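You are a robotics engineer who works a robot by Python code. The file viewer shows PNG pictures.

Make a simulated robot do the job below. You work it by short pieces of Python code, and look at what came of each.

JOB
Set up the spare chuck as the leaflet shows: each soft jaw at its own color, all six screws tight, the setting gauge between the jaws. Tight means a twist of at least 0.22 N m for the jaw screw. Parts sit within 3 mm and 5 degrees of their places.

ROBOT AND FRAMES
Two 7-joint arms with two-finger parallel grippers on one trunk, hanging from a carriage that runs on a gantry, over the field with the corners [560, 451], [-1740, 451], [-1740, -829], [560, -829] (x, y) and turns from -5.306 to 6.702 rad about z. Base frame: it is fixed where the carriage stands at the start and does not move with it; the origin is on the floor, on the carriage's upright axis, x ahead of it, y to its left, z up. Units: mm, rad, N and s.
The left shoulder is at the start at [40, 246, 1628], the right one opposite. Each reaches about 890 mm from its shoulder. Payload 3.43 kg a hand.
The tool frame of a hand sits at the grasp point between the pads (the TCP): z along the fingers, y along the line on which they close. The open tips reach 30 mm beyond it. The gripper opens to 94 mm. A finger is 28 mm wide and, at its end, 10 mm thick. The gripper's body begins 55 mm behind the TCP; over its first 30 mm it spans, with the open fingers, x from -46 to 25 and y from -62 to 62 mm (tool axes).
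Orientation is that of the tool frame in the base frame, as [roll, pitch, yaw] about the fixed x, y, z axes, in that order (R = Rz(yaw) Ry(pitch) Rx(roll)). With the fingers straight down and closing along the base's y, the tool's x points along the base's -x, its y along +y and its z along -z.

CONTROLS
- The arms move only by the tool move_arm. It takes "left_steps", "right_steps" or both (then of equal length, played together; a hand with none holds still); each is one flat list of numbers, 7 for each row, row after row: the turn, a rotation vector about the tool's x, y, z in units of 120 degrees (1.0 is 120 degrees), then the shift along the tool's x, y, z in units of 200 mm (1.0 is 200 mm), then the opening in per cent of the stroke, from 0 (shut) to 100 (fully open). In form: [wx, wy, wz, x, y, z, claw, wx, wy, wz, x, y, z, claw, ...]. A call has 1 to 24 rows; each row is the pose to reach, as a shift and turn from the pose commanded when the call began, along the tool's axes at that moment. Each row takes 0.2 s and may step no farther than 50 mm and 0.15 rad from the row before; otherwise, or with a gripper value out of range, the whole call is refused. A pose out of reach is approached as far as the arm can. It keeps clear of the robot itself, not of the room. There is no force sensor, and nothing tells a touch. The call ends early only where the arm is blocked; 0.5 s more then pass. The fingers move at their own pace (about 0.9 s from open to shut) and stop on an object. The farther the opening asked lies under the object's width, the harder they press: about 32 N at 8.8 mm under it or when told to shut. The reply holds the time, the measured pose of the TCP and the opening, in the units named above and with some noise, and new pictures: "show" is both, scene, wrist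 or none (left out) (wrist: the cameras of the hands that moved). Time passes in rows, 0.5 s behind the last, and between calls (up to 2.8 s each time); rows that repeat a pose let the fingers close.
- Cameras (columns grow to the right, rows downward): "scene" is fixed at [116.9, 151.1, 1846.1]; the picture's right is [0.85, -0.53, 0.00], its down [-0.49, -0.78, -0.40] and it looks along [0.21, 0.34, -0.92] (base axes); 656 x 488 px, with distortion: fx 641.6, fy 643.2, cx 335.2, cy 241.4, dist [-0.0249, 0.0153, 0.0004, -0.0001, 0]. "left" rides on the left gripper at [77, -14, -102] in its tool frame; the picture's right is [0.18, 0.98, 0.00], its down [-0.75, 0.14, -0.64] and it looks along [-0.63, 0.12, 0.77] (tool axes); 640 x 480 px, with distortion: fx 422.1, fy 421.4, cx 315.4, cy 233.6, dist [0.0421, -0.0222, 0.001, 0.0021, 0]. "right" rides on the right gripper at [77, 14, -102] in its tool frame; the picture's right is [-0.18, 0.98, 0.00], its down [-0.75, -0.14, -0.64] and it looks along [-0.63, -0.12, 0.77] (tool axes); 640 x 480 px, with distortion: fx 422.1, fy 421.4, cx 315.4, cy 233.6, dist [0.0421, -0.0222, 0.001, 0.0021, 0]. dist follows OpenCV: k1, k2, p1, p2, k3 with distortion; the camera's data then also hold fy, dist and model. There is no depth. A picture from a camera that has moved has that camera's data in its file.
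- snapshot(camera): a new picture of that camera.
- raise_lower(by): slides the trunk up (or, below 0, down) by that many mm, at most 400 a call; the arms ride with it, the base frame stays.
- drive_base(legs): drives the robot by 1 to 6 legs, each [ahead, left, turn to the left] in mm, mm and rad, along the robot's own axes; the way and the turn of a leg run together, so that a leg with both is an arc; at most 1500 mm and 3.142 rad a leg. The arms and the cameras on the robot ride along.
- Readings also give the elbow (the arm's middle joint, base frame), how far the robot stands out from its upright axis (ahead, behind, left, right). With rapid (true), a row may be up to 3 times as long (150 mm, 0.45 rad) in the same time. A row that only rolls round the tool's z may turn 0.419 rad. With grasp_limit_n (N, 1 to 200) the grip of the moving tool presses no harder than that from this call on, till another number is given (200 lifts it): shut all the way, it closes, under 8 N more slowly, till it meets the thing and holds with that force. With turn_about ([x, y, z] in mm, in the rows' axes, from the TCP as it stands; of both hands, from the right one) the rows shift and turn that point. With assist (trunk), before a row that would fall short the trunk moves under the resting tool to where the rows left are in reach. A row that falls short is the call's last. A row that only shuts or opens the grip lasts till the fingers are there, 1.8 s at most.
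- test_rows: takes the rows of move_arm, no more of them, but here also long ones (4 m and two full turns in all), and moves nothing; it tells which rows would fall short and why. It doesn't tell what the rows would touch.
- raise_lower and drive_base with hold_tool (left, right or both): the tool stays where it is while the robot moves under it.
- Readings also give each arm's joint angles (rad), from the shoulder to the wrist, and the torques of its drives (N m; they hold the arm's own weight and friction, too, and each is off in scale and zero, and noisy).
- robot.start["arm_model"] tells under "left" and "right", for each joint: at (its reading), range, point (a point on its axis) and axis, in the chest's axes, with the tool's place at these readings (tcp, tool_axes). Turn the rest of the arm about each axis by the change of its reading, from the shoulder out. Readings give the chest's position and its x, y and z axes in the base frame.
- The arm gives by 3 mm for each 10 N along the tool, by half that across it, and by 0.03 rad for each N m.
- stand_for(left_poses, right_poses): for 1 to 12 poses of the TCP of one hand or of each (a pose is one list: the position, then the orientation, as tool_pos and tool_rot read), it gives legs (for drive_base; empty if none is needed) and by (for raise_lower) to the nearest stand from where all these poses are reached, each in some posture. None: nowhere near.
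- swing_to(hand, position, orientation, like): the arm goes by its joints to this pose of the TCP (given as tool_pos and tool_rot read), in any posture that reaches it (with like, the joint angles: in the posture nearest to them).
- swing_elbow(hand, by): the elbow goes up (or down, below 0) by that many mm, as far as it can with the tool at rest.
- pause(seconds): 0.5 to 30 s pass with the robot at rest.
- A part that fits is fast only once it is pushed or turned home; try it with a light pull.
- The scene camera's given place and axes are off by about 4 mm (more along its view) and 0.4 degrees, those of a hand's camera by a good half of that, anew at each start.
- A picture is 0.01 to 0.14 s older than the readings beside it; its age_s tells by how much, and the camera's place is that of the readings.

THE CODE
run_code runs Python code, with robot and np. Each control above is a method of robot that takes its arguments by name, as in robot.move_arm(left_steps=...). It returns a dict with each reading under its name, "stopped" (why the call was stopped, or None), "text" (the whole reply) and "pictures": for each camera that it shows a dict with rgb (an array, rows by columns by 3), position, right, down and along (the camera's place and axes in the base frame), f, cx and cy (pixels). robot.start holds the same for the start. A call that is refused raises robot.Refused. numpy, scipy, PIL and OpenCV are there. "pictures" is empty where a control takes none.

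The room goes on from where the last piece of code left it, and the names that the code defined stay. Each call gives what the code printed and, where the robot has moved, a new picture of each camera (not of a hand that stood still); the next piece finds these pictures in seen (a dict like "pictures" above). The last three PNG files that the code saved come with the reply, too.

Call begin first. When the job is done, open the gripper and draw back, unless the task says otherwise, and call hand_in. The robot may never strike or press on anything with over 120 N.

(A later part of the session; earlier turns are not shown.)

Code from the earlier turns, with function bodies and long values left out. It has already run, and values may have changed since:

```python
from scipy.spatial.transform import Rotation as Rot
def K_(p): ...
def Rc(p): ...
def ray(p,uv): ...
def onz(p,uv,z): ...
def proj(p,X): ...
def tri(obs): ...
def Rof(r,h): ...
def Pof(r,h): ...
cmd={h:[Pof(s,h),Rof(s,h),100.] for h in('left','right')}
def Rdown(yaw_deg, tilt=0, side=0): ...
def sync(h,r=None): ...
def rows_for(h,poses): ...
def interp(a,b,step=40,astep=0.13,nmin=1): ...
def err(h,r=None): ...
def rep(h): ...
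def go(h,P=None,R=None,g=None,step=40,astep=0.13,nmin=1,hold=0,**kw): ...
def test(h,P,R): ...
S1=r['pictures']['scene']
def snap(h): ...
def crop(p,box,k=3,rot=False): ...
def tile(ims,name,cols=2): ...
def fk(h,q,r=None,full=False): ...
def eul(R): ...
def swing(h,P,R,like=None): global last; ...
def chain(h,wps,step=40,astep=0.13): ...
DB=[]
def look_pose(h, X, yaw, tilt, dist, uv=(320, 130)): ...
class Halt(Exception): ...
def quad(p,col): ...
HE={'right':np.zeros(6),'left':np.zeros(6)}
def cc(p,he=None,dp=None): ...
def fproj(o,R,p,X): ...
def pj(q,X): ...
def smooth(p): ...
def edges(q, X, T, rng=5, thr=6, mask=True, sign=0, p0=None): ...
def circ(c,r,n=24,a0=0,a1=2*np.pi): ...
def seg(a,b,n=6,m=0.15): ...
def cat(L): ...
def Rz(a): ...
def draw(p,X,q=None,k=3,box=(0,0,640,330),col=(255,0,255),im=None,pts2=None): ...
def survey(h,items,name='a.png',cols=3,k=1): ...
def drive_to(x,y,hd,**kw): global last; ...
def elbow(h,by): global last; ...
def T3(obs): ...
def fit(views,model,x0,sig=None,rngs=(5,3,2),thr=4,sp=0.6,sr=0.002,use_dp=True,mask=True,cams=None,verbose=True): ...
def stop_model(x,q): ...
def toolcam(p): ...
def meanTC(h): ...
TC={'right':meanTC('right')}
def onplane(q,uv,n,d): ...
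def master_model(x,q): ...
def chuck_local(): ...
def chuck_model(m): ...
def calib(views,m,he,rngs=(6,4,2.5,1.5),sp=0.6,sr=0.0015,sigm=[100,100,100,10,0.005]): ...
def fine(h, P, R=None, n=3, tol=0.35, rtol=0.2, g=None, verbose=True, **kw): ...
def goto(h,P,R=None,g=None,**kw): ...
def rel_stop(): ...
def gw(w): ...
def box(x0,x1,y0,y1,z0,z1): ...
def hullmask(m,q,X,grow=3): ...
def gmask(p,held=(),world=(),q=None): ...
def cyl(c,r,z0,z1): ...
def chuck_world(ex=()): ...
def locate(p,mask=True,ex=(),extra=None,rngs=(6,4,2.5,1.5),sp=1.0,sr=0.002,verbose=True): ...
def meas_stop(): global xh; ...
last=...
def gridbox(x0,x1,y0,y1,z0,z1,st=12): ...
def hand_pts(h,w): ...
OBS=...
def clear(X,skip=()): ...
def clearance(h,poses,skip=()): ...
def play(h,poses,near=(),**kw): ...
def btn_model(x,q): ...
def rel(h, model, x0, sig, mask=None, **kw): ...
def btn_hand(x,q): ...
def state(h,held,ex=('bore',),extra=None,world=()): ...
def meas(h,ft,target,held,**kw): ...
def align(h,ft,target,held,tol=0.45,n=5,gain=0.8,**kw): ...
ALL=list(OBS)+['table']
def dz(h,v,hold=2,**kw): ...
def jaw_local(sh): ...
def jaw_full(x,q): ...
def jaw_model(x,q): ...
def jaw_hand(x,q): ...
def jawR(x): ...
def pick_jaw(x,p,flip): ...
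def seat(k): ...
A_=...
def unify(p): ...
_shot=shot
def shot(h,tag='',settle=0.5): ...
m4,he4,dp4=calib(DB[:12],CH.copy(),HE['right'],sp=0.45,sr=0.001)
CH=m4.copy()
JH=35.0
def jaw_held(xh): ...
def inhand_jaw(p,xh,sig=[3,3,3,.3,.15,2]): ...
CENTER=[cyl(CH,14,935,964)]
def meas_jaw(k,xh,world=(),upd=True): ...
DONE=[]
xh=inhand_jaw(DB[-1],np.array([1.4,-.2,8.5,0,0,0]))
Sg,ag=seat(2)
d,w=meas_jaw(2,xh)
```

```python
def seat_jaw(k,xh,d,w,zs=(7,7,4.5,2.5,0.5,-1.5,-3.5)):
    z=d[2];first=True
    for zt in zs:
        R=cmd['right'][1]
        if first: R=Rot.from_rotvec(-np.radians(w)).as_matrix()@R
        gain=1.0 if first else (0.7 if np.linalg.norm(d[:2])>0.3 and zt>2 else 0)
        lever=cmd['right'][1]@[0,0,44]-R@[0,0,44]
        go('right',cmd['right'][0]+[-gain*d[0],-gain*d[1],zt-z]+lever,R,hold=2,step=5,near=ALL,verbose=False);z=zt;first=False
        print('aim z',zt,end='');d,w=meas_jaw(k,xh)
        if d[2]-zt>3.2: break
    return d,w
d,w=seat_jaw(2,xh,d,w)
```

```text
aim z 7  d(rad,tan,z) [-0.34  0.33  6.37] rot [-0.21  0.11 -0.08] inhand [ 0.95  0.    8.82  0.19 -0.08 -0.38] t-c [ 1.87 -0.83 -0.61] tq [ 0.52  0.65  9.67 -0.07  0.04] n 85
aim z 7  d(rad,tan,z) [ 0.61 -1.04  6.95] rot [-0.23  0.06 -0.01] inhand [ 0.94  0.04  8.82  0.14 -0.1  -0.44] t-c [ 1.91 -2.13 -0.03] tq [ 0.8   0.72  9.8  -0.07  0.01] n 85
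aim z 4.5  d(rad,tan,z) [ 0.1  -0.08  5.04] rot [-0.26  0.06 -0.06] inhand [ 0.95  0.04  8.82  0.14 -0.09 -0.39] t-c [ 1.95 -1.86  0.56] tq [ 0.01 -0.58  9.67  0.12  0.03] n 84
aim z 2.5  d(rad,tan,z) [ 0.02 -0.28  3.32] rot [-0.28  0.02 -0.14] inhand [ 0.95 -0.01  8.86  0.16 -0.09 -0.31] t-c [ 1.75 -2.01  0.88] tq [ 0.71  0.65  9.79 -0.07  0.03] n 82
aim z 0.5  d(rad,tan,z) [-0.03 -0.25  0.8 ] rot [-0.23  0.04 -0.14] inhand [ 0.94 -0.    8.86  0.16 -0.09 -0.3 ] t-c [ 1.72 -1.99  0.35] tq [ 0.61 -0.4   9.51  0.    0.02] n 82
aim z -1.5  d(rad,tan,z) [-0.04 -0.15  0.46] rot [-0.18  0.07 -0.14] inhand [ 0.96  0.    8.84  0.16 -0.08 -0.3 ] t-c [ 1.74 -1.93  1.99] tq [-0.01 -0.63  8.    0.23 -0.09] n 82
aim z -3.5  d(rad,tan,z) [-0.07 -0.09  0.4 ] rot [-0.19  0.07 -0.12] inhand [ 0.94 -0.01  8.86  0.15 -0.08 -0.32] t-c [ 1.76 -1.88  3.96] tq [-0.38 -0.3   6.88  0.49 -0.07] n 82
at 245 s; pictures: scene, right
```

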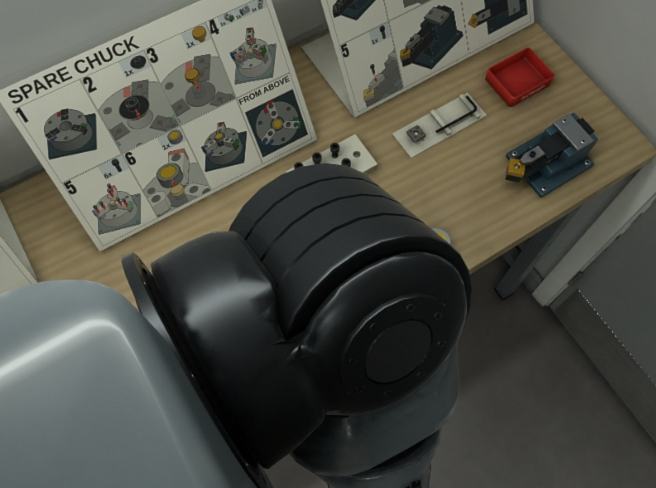

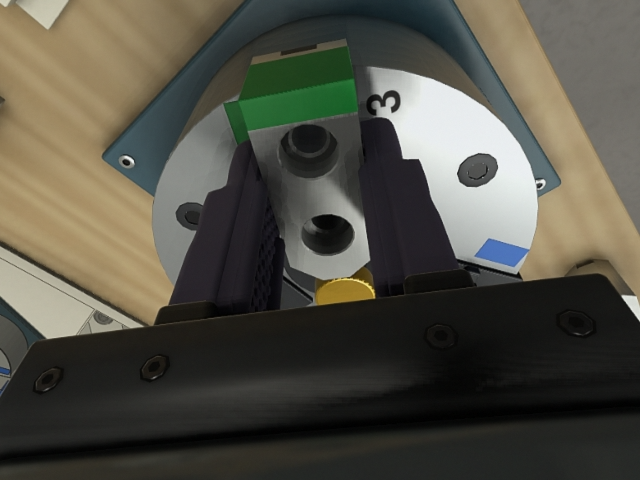

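```python
tq=toolcam(DB[-1])
for uv in [(253,56),(346,39),(238.5,100),(354.5,79)]: print(onplane(tq,uv,[1,0,0],0.95+35.1))
def release_jaw(k):
    dz('right',[0,0,3.5],hold=1)
    go('right',g=gw(52),hold=3,verbose=False,near=ALL)
    go('right',cmd['right'][0]+[0,0,40],step=10,near=ALL,hold=2)
    S,a=seat(k)
    JB=box(-38,36,-16,16,0,JH+.5)@Rz(a).T+S;CENTER.append(JB);DONE.append('hole%d'%k)
    OBS['jaw%d'%k]=('c',S[0],S[1],40,974)
    p,q=state('right',[],world=CENTER,ex=('bore',)+tuple(DONE))
    x=fit([p],jaw_model,np.r_[S+[0,0,JH],a],sig=[3,3,3,3],cams=[q],mask=gmask(p));print('jaw',Rz(-a)@(x[:3]-S),x[3]-a)
    draw(p,jaw_model(x,0)[0],q,2.5).save('a.png')
release_jaw(2);ALL=list(OBS)+['table']
```

```text
[ 36.05 -15.55  45.35]
[36.05 15.59 43.66]
[ 36.05 -15.25   8.82]
[36.05 15.95  8.37]
right t 247.7 pos [ 231.5  446.  1021.9] err [ 1.06 -1.67  0.56] [-0.33  0.34 -0.02] w 51.9 q [-0.54 -0.12  0.2   2.18  0.08 -1.64 -1.35]
fit n 89 med 0.2 x [233.1  445.41 972.99 329.55]
jaw [ 0.    0.19 35.45] -0.34577284845414624
at 248 s; pictures: scene, right, a.png
```

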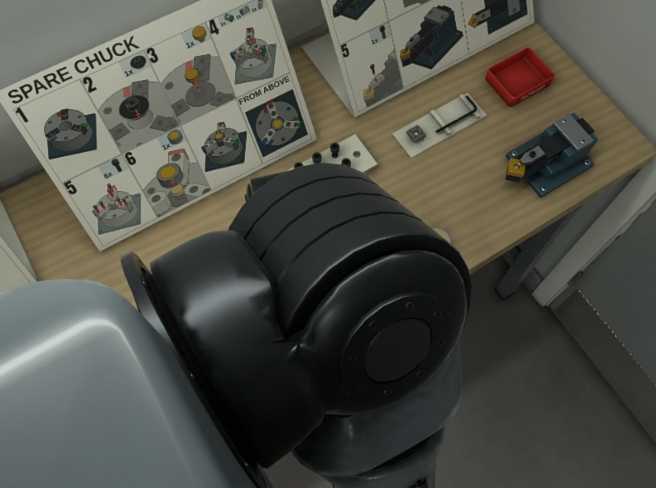

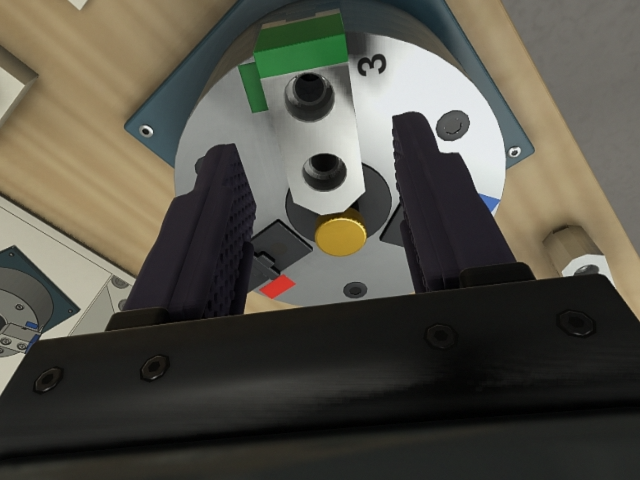

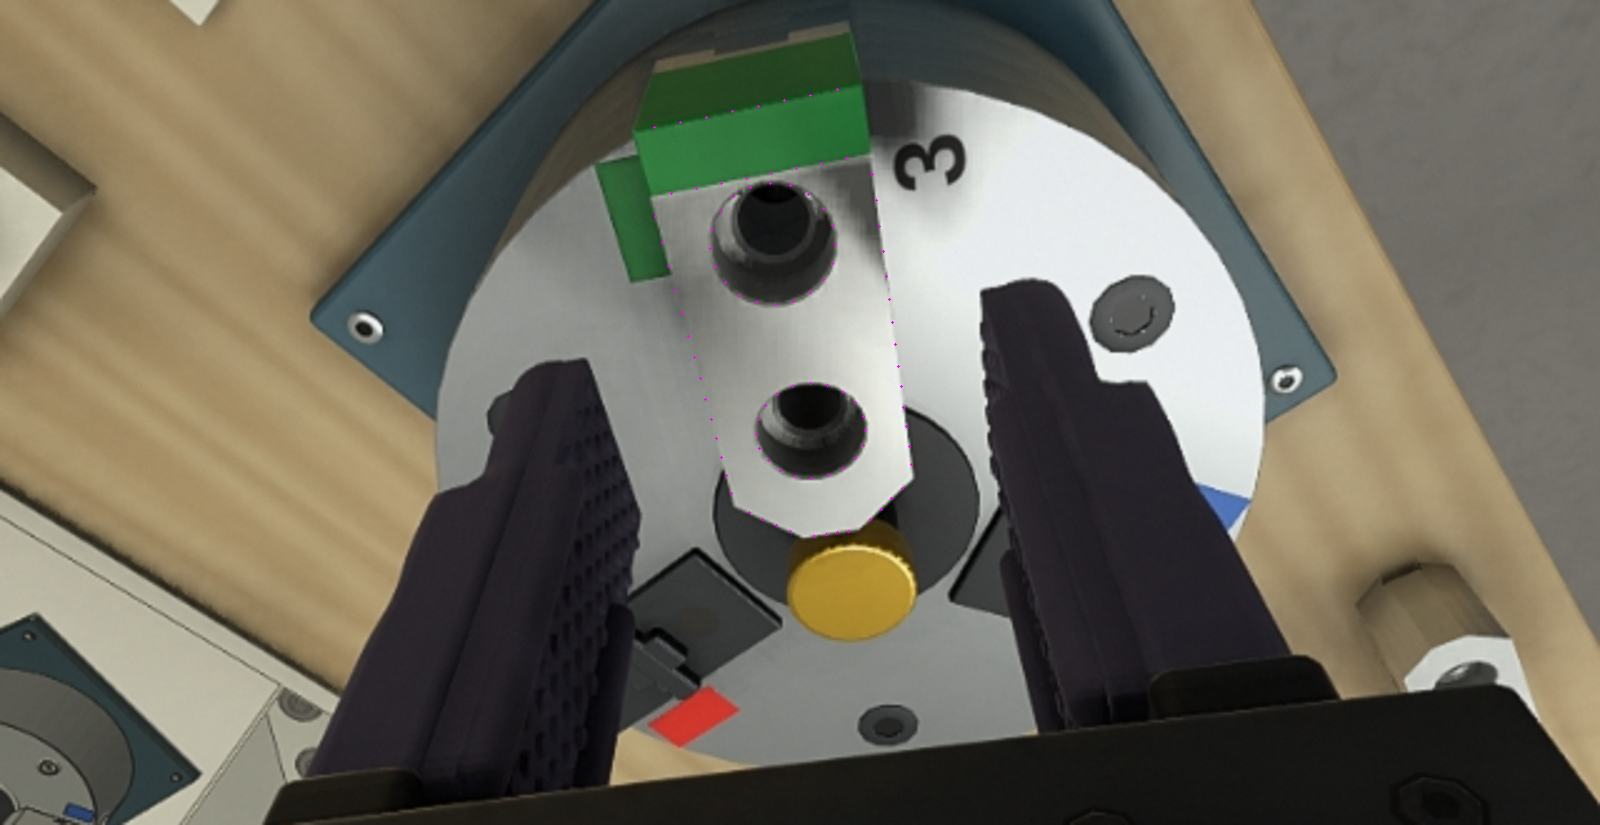

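```python
for n,a,b in [('blue',(141.5,429.5),(163,420)),('red',(161.5,371.5),(166.5,351))]:
    a=onz(S1,a,885);b=onz(S1,b,885);print(n,(a+b)/2,np.degrees(np.arctan2(*(a-b)[1::-1])))
print('green ref',(onz(S1,(193,236.5),885)+onz(S1,(173,239.5),885))/2)
go('right',[190,470,1045],Rdown(120))
go('left',[-270,490,1085],Rdown(35,5))
drive_to(-140,160,90)
go('right',[20,430,1020],Rdown(140),hold=1)
p=shot('right')
```

```text
blue [-42.79 398.17 885.  ] 172.2111556444215
red [ 13.11 473.22 885.  ] -129.99280865573448
green ref [129.28 639.95 885.  ]
right t 249.0 pos [ 192.2  468.1 1046.5] err [ 2.2 -1.9  1.5] [-0.16  0.28 -0.1 ] w 51.9 q [-0.5   0.06 -0.04  2.21  0.24 -1.72 -0.71]
left t 249.9 pos [-271.1  487.8 1086.2] err [-1.1 -2.2  1.2] [-0.07  0.25  0.05] w 94.0 q [-0.43  0.14 -0.24  2.29  0.34 -1.79 -1.02]
None [-138.0, 160.7, 1527.3] [0.0038, 1.0, 0.0]
left t 252.2 pos [-338.4  444.2 1087.1] err [0. 0. 0.] [0. 0. 0.] w 94.0 q [-0.43  0.13 -0.23  2.29  0.35 -1.79 -1.02]
right t 252.2 pos [ 124.8  425.  1047.7] err [0. 0. 0.] [0. 0. 0.] w 51.9 q [-0.5   0.05 -0.03  2.21  0.24 -1.72 -0.71]
right t 253.4 pos [  19.4  432.  1019.7] err [-0.6  2.  -0.3] [-0.14 -0.11 -0.28] w 51.9 q [-0.39  0.18 -0.38  2.1   0.11 -1.67 -0.56]
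at 254 s; pictures: scene, right, left
```

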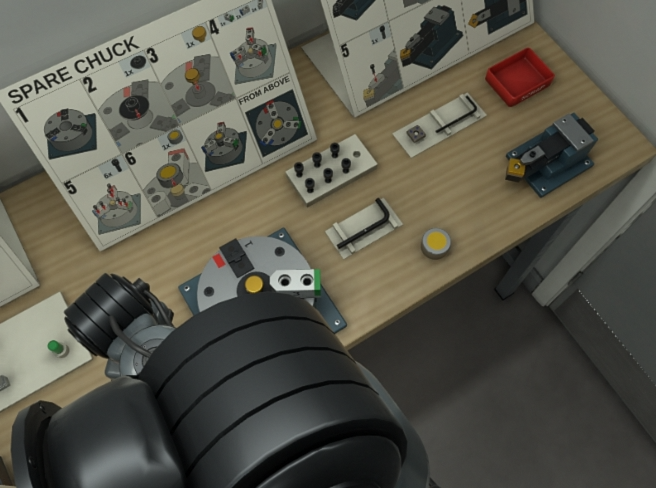

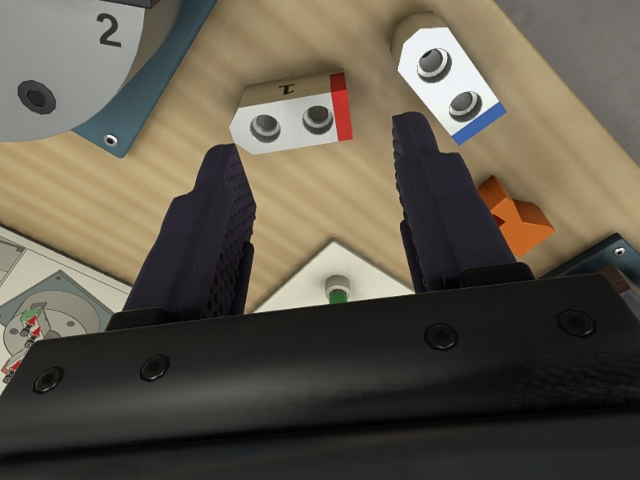

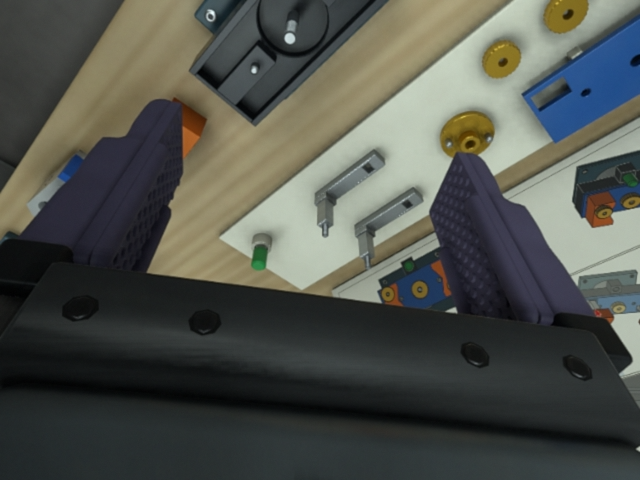

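```python
q=cc(p);JW={}
for n,a,b in [('blue',(466,105),(434,63)),('red',(318,119),(265,127.5))]:
    a=onz(q,a,885.4);b=onz(q,b,885.4)
    JW[n]=fit([p],jaw_model,np.r_[(a+b)/2,np.degrees(np.arctan2(*(a-b)[1::-1]))],sig=[5,5,.5,5],use_dp=False,mask=gmask(p))
OBS['bj']=('c',*JW['blue'][:2],40,886);OBS['rj']=('c',*JW['red'][:2],40,886)
x=JW['blue']
go('right',[x[0],x[1],990],Rdown(x[3]),g=gw(56))
go('right',[x[0],x[1],930],hold=2)
x,p=rel('right',jaw_model,x,[5,5,3,5]);print(p['R'].T@(x[:3]-p['P']))
draw(p,jaw_model(x,0)[0],None,2.5).save('a.png')
```

```text
fit n 87 med 0.12 x [-44.67 394.45 885.1  172.73]
fit n 90 med 0.08 x [  11.04  468.37  885.12 -130.96]
right t 255.4 pos [-44.7 394.9 989.3] err [-0.03  0.45 -0.7 ] [ 0.03 -0.06 -0.23] w 55.9 q [-0.35  0.25 -0.6   2.01 -0.09 -1.58 -0.72]
right t 256.2 pos [-44.5 395.9 928.3] err [ 0.17  1.45 -1.7 ] [-0.1  -0.05 -0.23] w 55.9 q [-0.31  0.25 -0.62  1.82 -0.08 -1.42 -0.7 ]
fit n 93 med 0.16 x [-44.11 395.1  884.66 172.67]
[ 0.44  0.18 43.4 ]
at 256 s; pictures: scene, right, a.png
```

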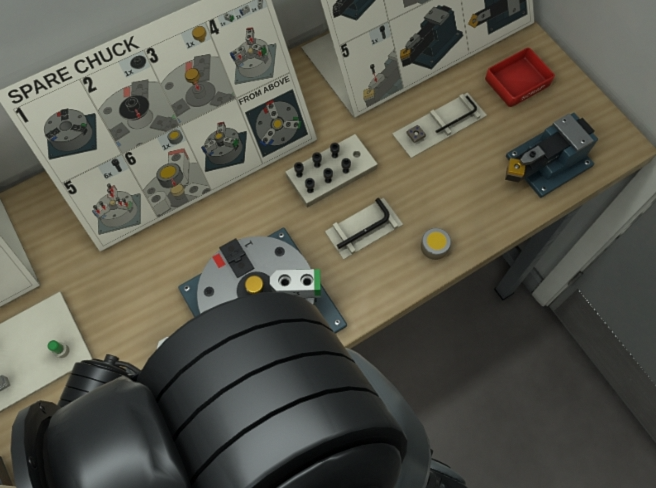

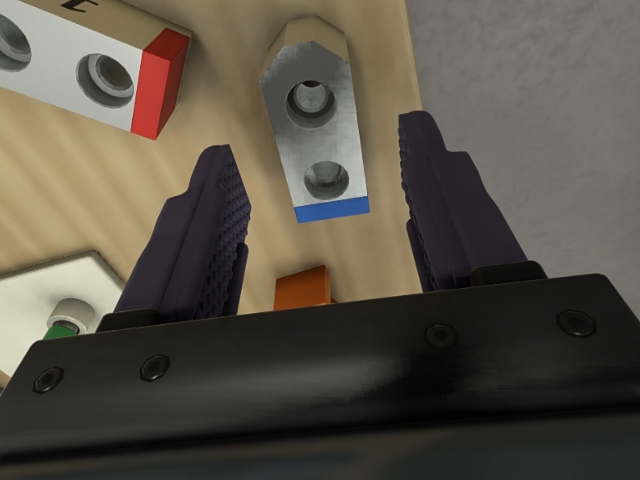

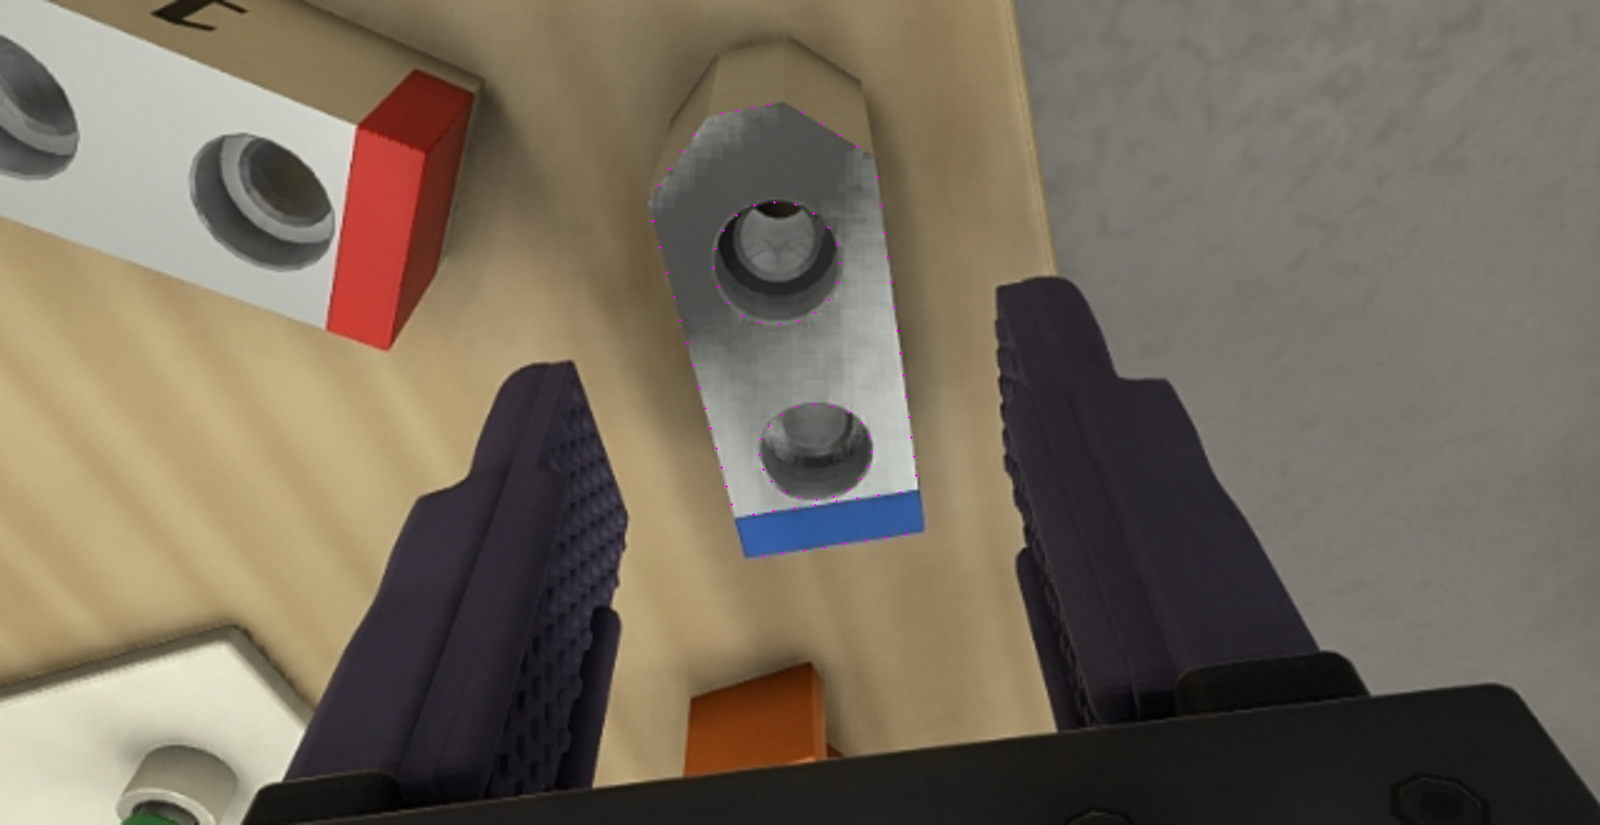

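```python
JH=35.45
xh=pick_jaw(x,p,1)
xh=inhand_jaw(DB[-1],xh);print(xh)
del OBS['bj']
Sb,ab=seat(1)
go('right',cmd['right'][0]*[1,1,0]+[0,0,1030])
go('right',[Sb[0],Sb[1],1030],Rdown(ab),hold=1)
go('right',Sb+[0,0,JH+xh[2]+14]-Rdown(ab)@[xh[0],xh[1],0],step=10,hold=2,near=ALL)
d,w=meas_jaw(1,xh)
draw(meas_jaw.p,np.vstack([locate.X,jaw_hand(meas_jaw.x,0)[0]@meas_jaw.p['Rt'].T+meas_jaw.p['Pt']]),meas_jaw.q,2.5).save('a.png')
```

```text
right t 257.5 pos [-44.4 394.7 893.5] err [-0.2   0.57 -2.1 ] [-0.1  -0.05 -0.23] w 55.9 q [-0.29  0.25 -0.64  1.7  -0.08 -1.33 -0.69]
fit n 93 med 0.2 x [-45.24 394.76 885.97 172.7 ]
before closing [-1.08 -0.59  7.73]
right t 259.3 pos [-44.3 394.7 893.5] err [-0.1   0.57 -2.1 ] [-0.1  -0.05 -0.23] w 31.0 q [-0.29  0.25 -0.64  1.7  -0.08 -1.33 -0.69]
right t 260.6 pos [-44.3 393.8 923.5] err [-0.1  -0.33 -2.1 ] [-0.1  -0.05 -0.23] w 31.0 q [-0.31  0.26 -0.62  1.81 -0.09 -1.41 -0.69]
fit n 63 med 0.22 x [-1.07  0.14  7.65  0.09  0.14 -0.34]
[-1.14  0.12  7.77  0.04  0.03 -0.34]
right t 262.1 pos [ -42.   395.7 1028.3] err [ 2.2   1.57 -1.7 ] [-0.1  -0.05 -0.23] w 31.0 q [-0.36  0.25 -0.59  2.12 -0.07 -1.69 -0.75]
right t 263.7 pos [ 126.6  445.9 1029.9] err [-0.75  0.48 -0.1 ] [ 0.21  0.05 -0.16] w 31.0 q [-0.42 -0.12  0.18  2.13 -0.31 -1.7  -1.99]
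right t 265.0 pos [128.1 446.3 994.5] err [-0.17  0.2  -0.26] [ 0.21  0.05 -0.16] w 31.0 q [-0.42 -0.08  0.16  2.02 -0.32 -1.59 -1.96]
  d(rad,tan,z) [ 0.47  0.28 12.53] rot [-0.16 -0.01 -0.22] inhand [-1.09  0.01  7.74  0.06 -0.04  0.06] t-c [-0.2 -0.7 -1.5] tq [ 2.28  0.31 10.45 -0.1   0.06] n 65
at 265 s; pictures: scene, right, a.png
```

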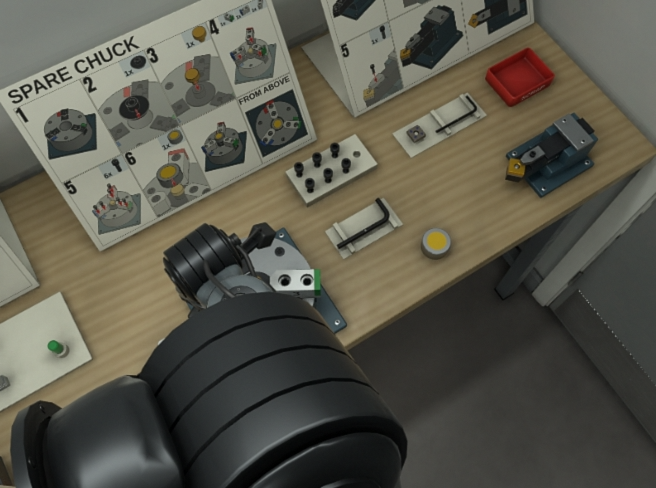

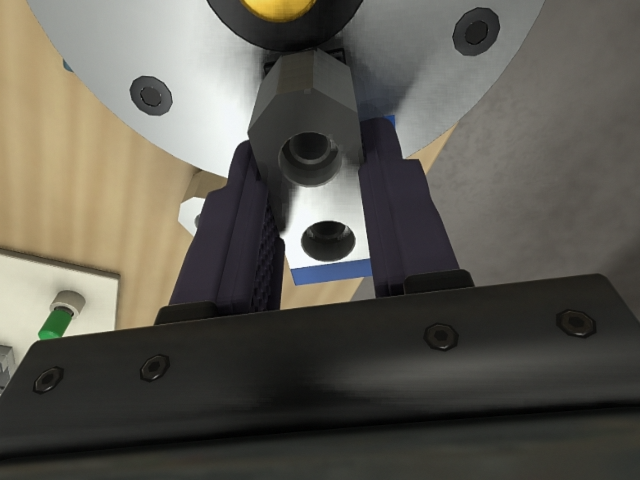

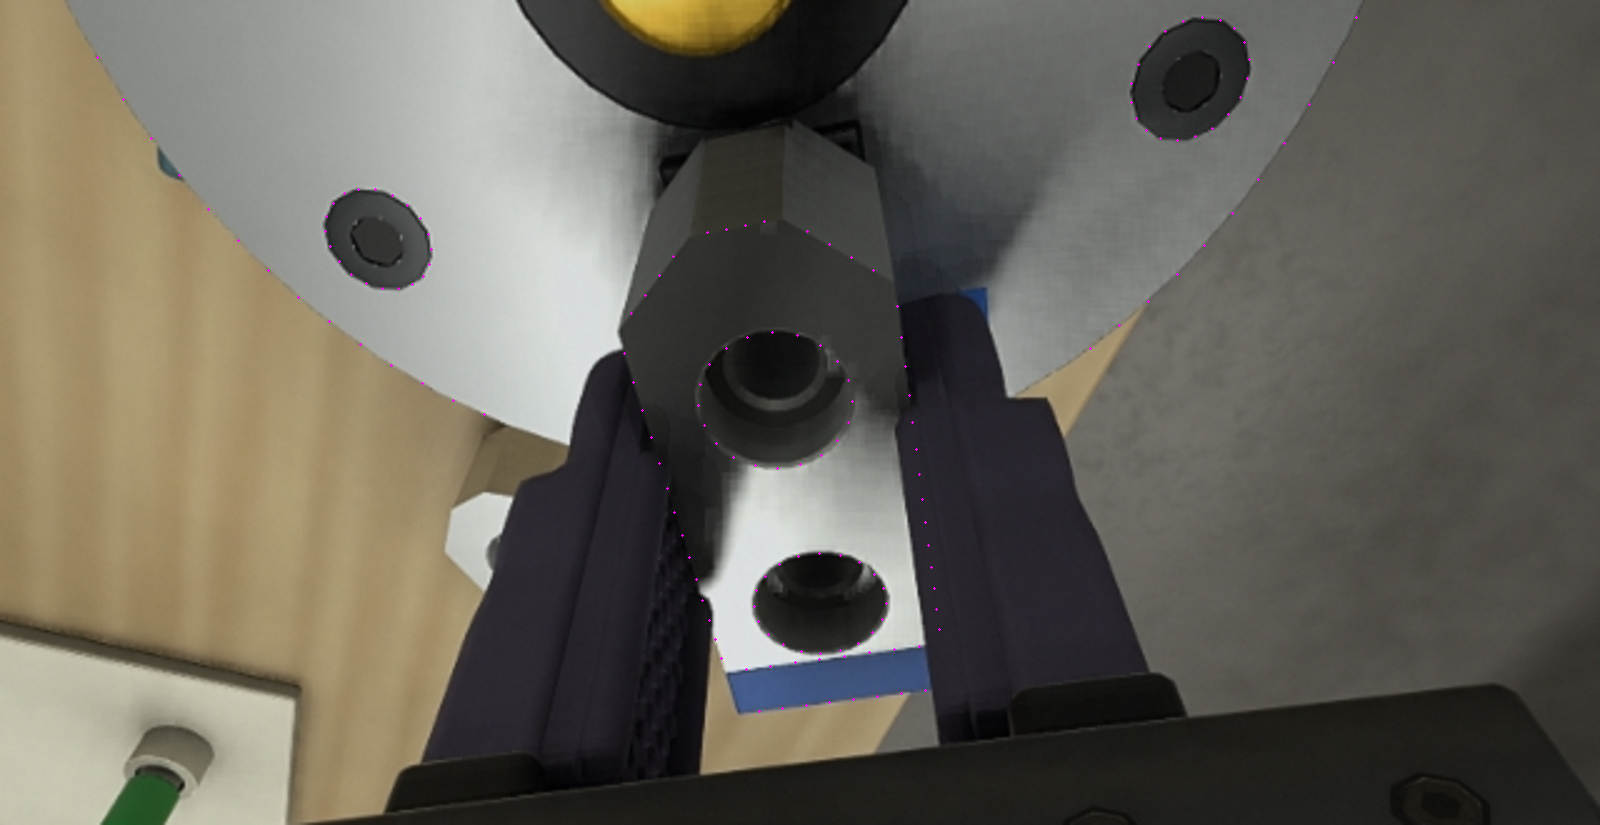

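```python
d,w=seat_jaw(1,xh,d,w)
```

```text
aim z 7  d(rad,tan,z) [-0.61 -0.23  7.64] rot [-0.25 -0.06 -0.24] inhand [-1.09  0.01  7.73  0.07 -0.04  0.05] t-c [ 0.34 -0.34 -0.86] tq [ 2.18 -0.35 10.11  0.07  0.02] n 65
aim z 7  d(rad,tan,z) [-0.53 -0.21  7.64] rot [-0.25 -0.06 -0.26] inhand [-1.09  0.01  7.73  0.07 -0.04  0.08] t-c [ 0.58 -0.04 -0.86] tq [ 2.28 -0.31  9.81  0.01  0.07] n 65
aim z 4.5  d(rad,tan,z) [ 0.79 -0.49  4.93] rot [-0.04 -0.02  0.23] inhand [-1.13  0.01  7.77  0.07 -0.03  0.02] t-c [-0.54  0.   -1.04] tq [2.56 0.27 9.67 0.06 0.  ] n 66
aim z 2.5  d(rad,tan,z) [0.4  0.21 2.19] rot [-0.16 -0.03  0.24] inhand [-1.12  0.01  7.75  0.07 -0.02  0.06] t-c [-0.46 -0.47 -1.79] tq [ 1.91  0.69  9.89 -0.02 -0.02] n 66
aim z 0.5  d(rad,tan,z) [0.46 0.21 0.58] rot [-0.12  0.02  0.17] inhand [-1.08  0.04  7.71  0.09 -0.02  0.13] t-c [-0.6  -0.49 -1.44] tq [ 2.67  0.87  9.55 -0.07  0.05] n 66
aim z -1.5  d(rad,tan,z) [0.31 0.29 0.37] rot [-0.02  0.02  0.15] inhand [-0.94  0.11  7.55  0.09  0.01  0.15] t-c [-0.63 -0.42  0.18] tq [ 2.    0.37  8.26  0.12 -0.01] n 66
aim z -3.5  d(rad,tan,z) [0.27 0.32 0.38] rot [-0.01  0.02  0.14] inhand [-0.9   0.14  7.5   0.1   0.02  0.16] t-c [-0.62 -0.4   2.15] tq [0.93 0.48 6.92 0.55 0.07] n 66
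at 270 s; pictures: scene, right
```

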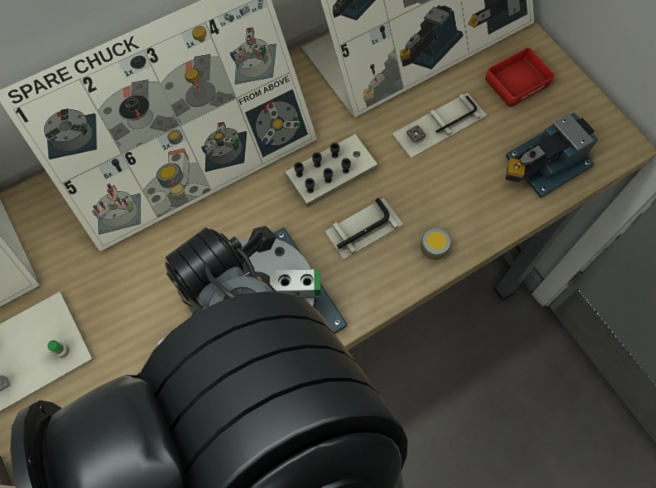

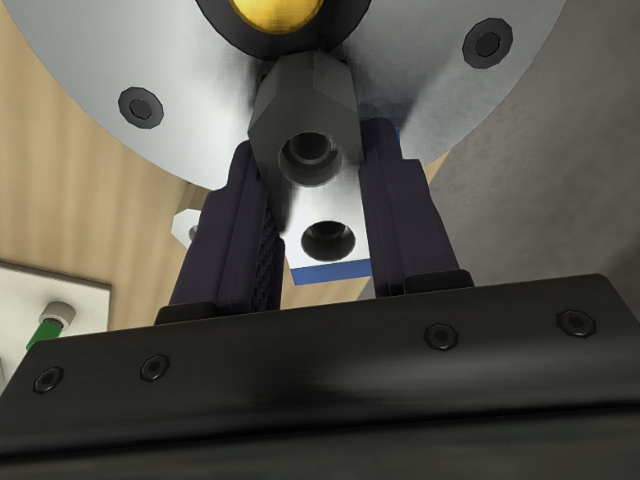

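```python
release_jaw(1);ALL=list(OBS)+['table']
import shutil;shutil.copy('a.png','b.png')
x=JW['red']
go('right',[x[0],x[1],1020],Rdown(x[3]),g=gw(56))
go('right',[x[0],x[1],930],hold=2)
x,p=rel('right',jaw_model,x,[5,5,3,5]);print(p['R'].T@(x[:3]-p['P']))
import os;os.remove('a.png')
```

```text
right t 273.4 pos [ 128.5  446.9 1019.7] err [-0.09  0.9  -2.52] [ 0.17 -0.03  0.07] w 52.1 q [-0.42 -0.12  0.19  2.1  -0.34 -1.67 -1.99]
fit n 91 med 0.16 x [126.91 444.94 973.07 210.05]
jaw [ 0.62  0.21 35.53] 0.146304371156333
right t 274.6 pos [  10.   469.7 1018.4] err [-1.04  1.33 -1.6 ] [-0.12 -0.32 -0.16] w 55.8 q [-0.31  0.01 -0.2   2.   -0.42 -1.71 -1.82]
right t 275.7 pos [ 10.3 469.4 928.6] err [-0.74  1.03 -1.4 ] [ 0.02  0.03 -0.16] w 55.8 q [-0.25  0.13 -0.3   1.72 -0.4  -1.44 -1.71]
fit n 92 med 0.13 x [  10.56  468.09  885.56 -131.12]
[-0.39  0.68 42.7 ]
at 276 s; pictures: scene, right, b.png
```

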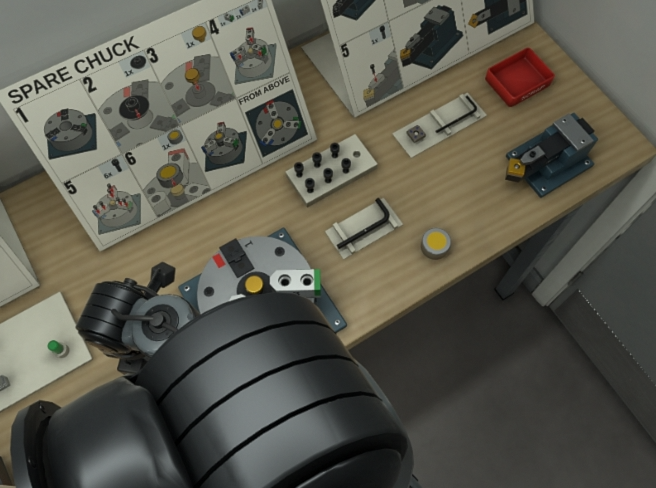

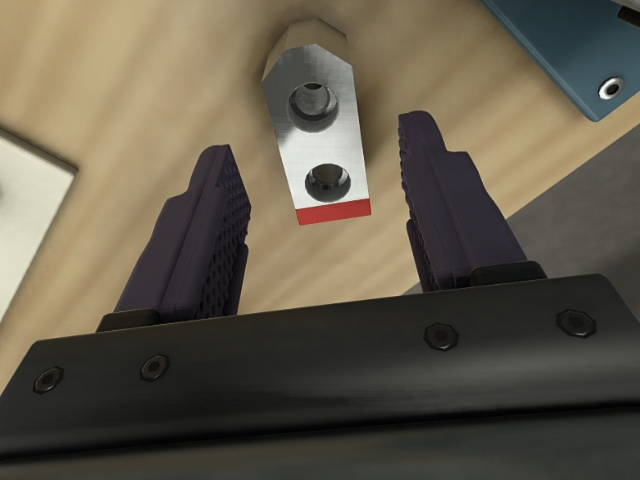

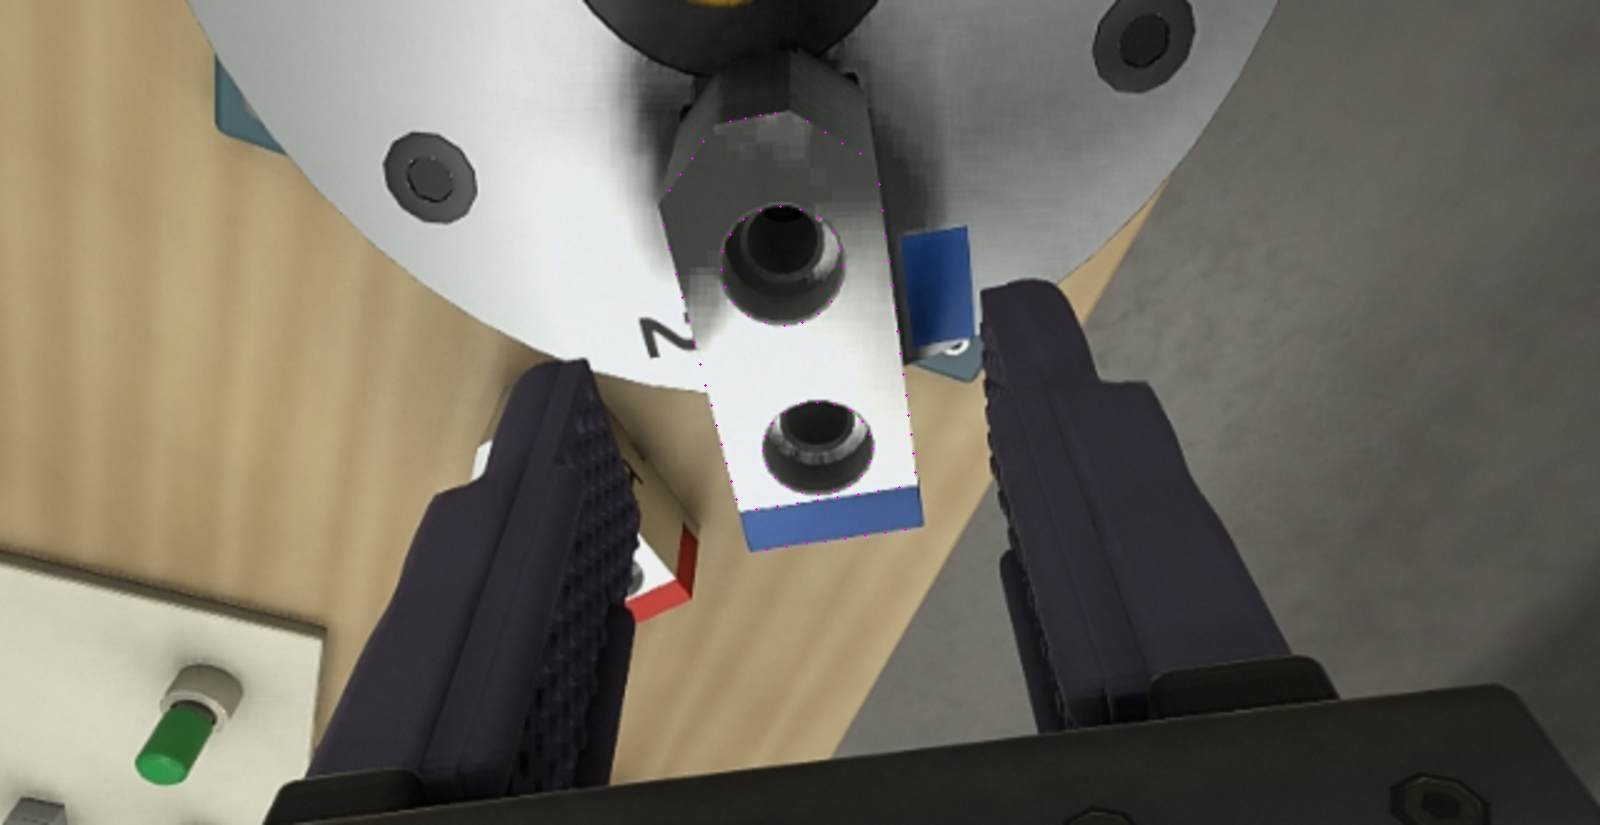

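```python
xh=pick_jaw(x,p,1)
xh=inhand_jaw(DB[-1],xh);print(xh)
del OBS['rj']
Sr,ar=seat(0)
go('right',cmd['right'][0]*[1,1,0]+[0,0,1036])
go('right',[90,530,1036],Rdown(160))
go('right',[Sr[0],Sr[1],1036],Rdown(ar),hold=1)
go('right',Sr+[0,0,JH+xh[2]+14]-Rdown(ar)@[xh[0],xh[1],0],step=10,hold=2,near=ALL)
d,w=meas_jaw(0,xh)
draw(meas_jaw.p,np.vstack([locate.X,jaw_hand(meas_jaw.x,0)[0]@meas_jaw.p['Rt'].T+meas_jaw.p['Pt']]),meas_jaw.q,2.5).save('a.png')
```

```text
right t 277.0 pos [ 10.1 467.1 893.9] err [-1.18 -0.53 -2.4 ] [ 0.02  0.03 -0.16] w 55.8 q [-0.22  0.16 -0.35  1.62 -0.32 -1.35 -1.74]
fit n 92 med 0.2 x [  10.73  468.36  884.94 -131.09]
before closing [ 1.77 -1.33  9.71]
right t 279.0 pos [ 10.  467.1 894. ] err [-1.28 -0.53 -2.3 ] [ 0.02  0.03 -0.16] w 30.9 q [-0.22  0.16 -0.35  1.62 -0.32 -1.35 -1.74]
right t 280.1 pos [ 12.1 467.8 924.8] err [ 0.82  0.17 -1.5 ] [ 0.02  0.03 -0.16] w 30.9 q [-0.25  0.13 -0.3   1.72 -0.36 -1.43 -1.75]
fit n 68 med 0.23 x [ 1.83 -0.11  9.87  0.49  0.02  0.28]
[ 1.83 -0.09  9.84  0.21  0.02  0.26]
right t 281.7 pos [  10.1  466.7 1035. ] err [-1.18 -0.93 -1.  ] [-0.06  0.1  -0.16] w 30.9 q [-0.32 -0.02 -0.17  2.05 -0.44 -1.75 -1.84]
right t 284.1 pos [  90.2  530.7 1034.2] err [ 0.2  0.7 -1.8] [ 0.27 -0.04  0.18] w 30.9 q [-0.18  0.01 -0.05  1.94 -0.04 -1.75 -1.14]
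Traceback (most recent call last):
  File "code67", line 8, in <module>
    go('right',[Sr[0],Sr[1],1036],Rdown(ar),hold=1)
    ~~^^^^^^^^^^^^^^^^^^^^^^^^^^^^^^^^^^^^^^^^^^^^^
  File "code4", line 41, in go
    return play(h,ps,**kw)
  File "code46", line 33, in play
    return _play(h,poses,**kw)
  File "code21", line 9, in play
    if 'every row is in reach' not in t: raise Halt('reach: '+t)
                                         ^^^^^^^^^^^^^^^^^^^^^^^
Halt: reach: right hand would fall short: row 10, 11 (row 10: the arm would meet the robot's body; short by 8.0 mm and 0.105 rad; another posture of the arm reaches the last pose; with assist the robot looks for a place from which the rows are in reach)
at 284 s; pictures: scene, right, a.png
```

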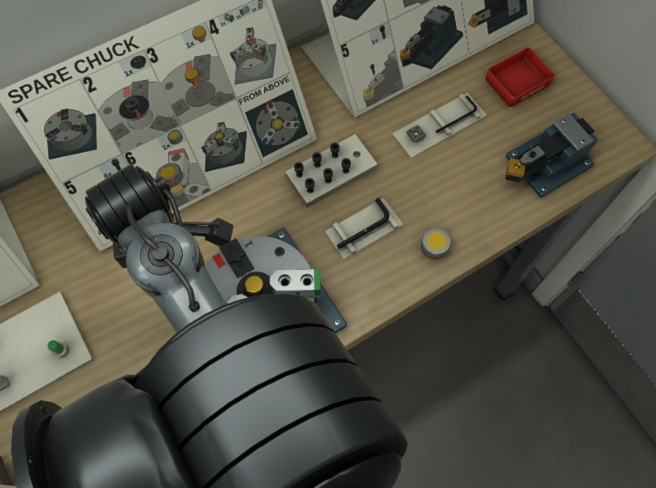

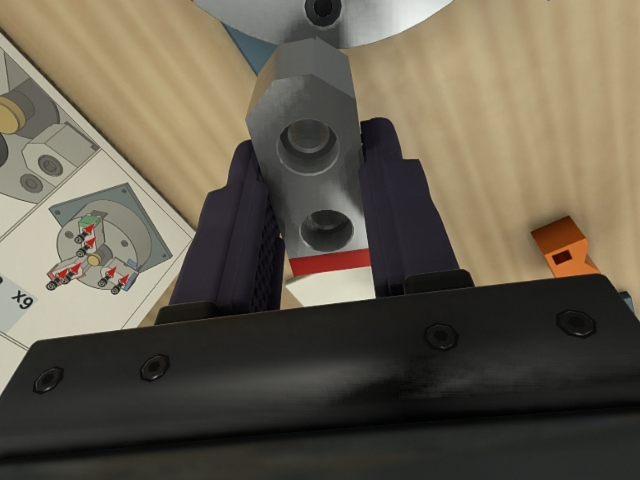

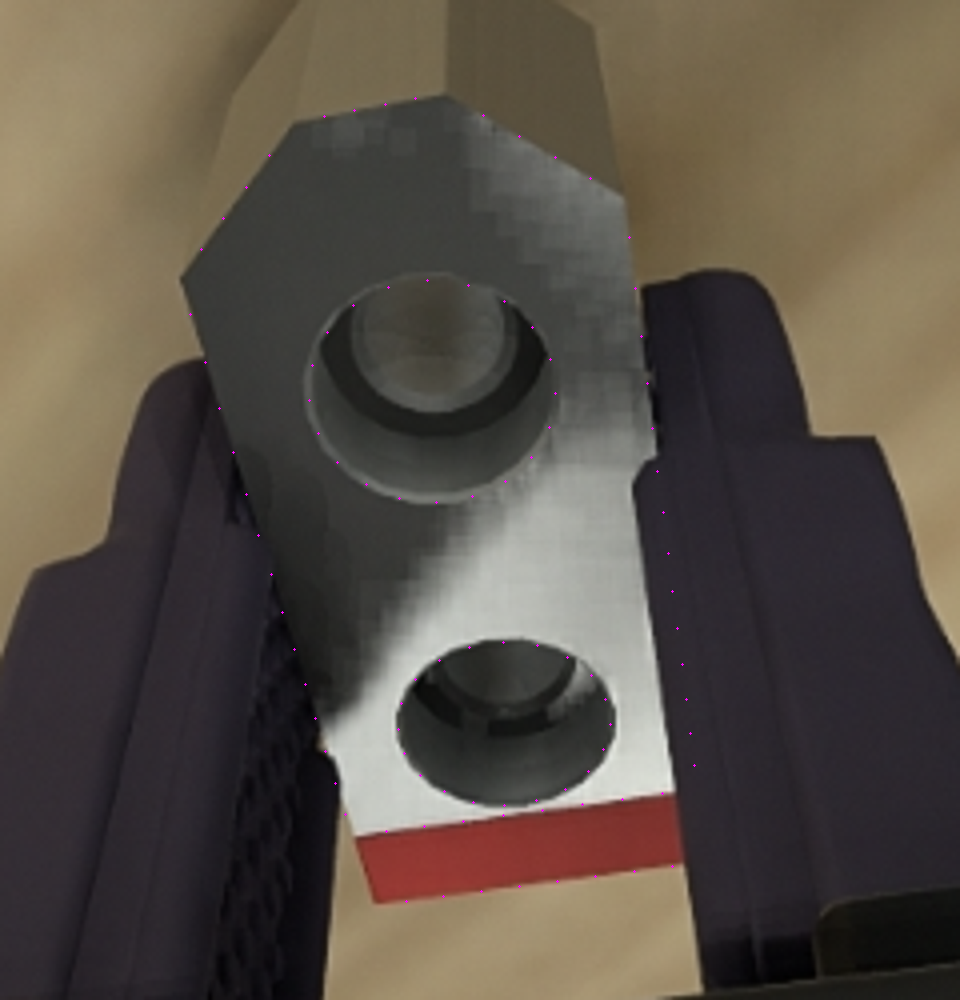

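```python
drive_to(-45,185,90)
go('right',[Sr[0],Sr[1],1036],Rdown(ar),hold=1)
go('right',Sr+[0,0,JH+xh[2]+14]-Rdown(ar)@[xh[0],xh[1],0],step=10,hold=2,near=ALL)
d,w=meas_jaw(0,xh)
draw(meas_jaw.p,np.vstack([locate.X,jaw_hand(meas_jaw.x,0)[0]@meas_jaw.p['Rt'].T+meas_jaw.p['Pt']]),meas_jaw.q,2.5).save('a.png')
```

```text
None [-43.7, 186.0, 1527.1] [0.0028, 1.0, -0.0001]
left t 286.6 pos [-244.9  469.5 1085.6] err [0. 0. 0.] [0. 0. 0.] w 94.0 q [-0.43  0.13 -0.23  2.29  0.35 -1.79 -1.02]
right t 286.6 pos [ 183.6  556.  1035.3] err [0. 0. 0.] [0. 0. 0.] w 30.9 q [-0.18  0.01 -0.05  1.94 -0.03 -1.76 -1.14]
Traceback (most recent call last):
  File "code68", line 3, in <module>
    go('right',[Sr[0],Sr[1],1036],Rdown(ar),hold=1)
    ~~^^^^^^^^^^^^^^^^^^^^^^^^^^^^^^^^^^^^^^^^^^^^^
  File "code4", line 41, in go
    return play(h,ps,**kw)
  File "code46", line 33, in play
    return _play(h,poses,**kw)
  File "code21", line 9, in play
    if 'every row is in reach' not in t: raise Halt('reach: '+t)
                                         ^^^^^^^^^^^^^^^^^^^^^^^
Halt: reach: right hand would fall short: row 8, 9, 10, 11 (row 8: the arm would meet the robot's body; short by 2.0 mm and 0.122 rad; another posture of the arm reaches the last pose; with assist the robot looks for a place from which the rows are in reach)
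at 287 s; pictures: scene, right, left
```

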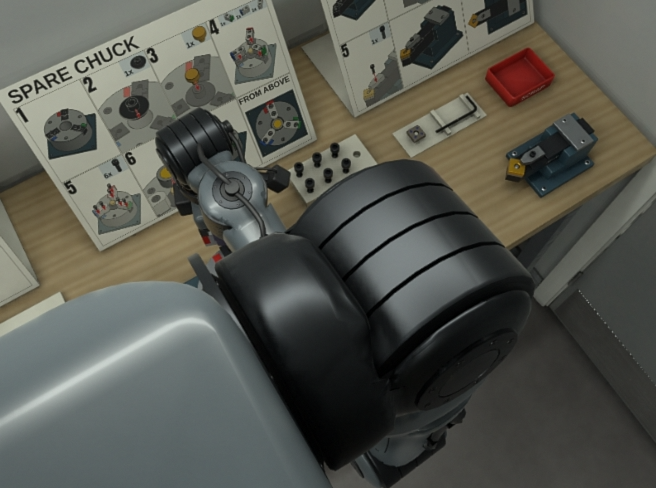

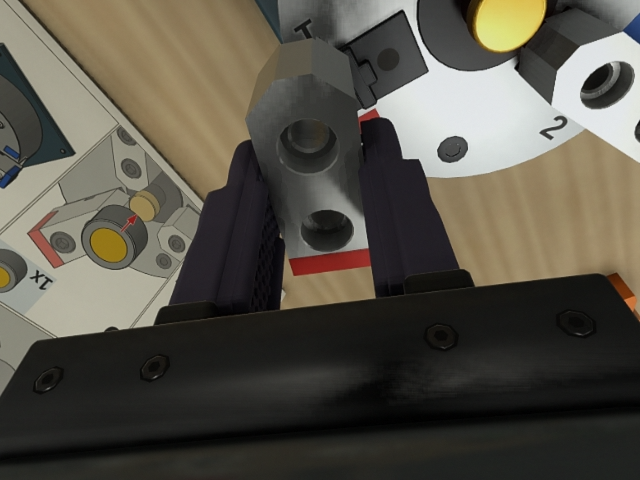

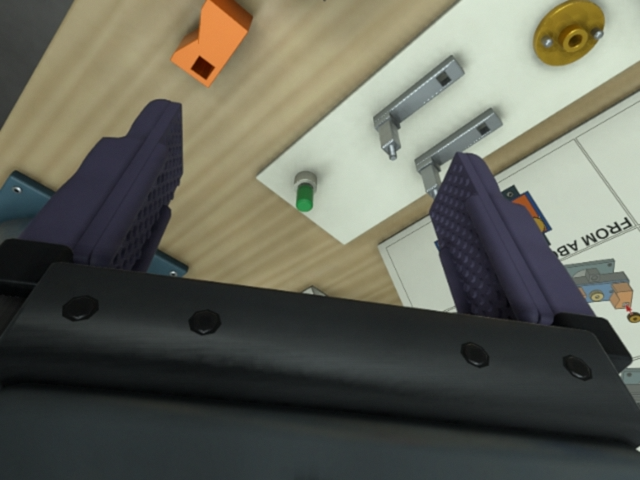

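```python
def lift(by):
    global last
    last=robot.raise_lower(by=by);st=last['stopped'];last=robot.pause(seconds=0.5)
    sync('left');sync('right');print(st,last['chest position'])
lift(60)
go('right',[Sr[0],Sr[1],1036])
go('right',None,Rdown(ar),hold=1)
go('right',Sr+[0,0,JH+xh[2]+14]-Rdown(ar)@[xh[0],xh[1],0],step=10,hold=2,near=ALL)
d,w=meas_jaw(0,xh)
draw(meas_jaw.p,np.vstack([locate.X,jaw_hand(meas_jaw.x,0)[0]@meas_jaw.p['Rt'].T+meas_jaw.p['Pt']]),meas_jaw.q,2.5).save('a.png')
```

```text
None [-42.7, 186.5, 1586.6]
right t 289.4 pos [ 180.   537.6 1035.6] err [-0.33  0.77 -0.4 ] [0. 0. 0.] w 30.9 q [-0.24  0.02 -0.07  1.83 -0.04 -1.59 -1.12]
right t 291.9 pos [ 180.4  537.8 1035.8] err [ 0.07  0.97 -0.2 ] [ 0.17 -0.03  0.09] w 30.9 q [-0.21  0.05 -0.2   1.81  0.49 -1.59 -0.29]
right t 293.3 pos [179.1 539.2 996.1] err [-1.15  0.53 -0.73] [0.17 0.03 0.2 ] w 30.9 q [-0.2  -0.02 -0.14  1.69  0.45 -1.47 -0.33]
  d(rad,tan,z) [ 0.59  0.17 13.27] rot [-0.   -0.26  0.45] inhand [ 1.83  0.05 10.    0.02 -0.06 -0.2 ] t-c [-0.03  0.39 -0.57] tq [ 5.91 -0.62  9.96 -0.09  0.08] n 64
at 293 s; pictures: scene, right, left, a.png
```

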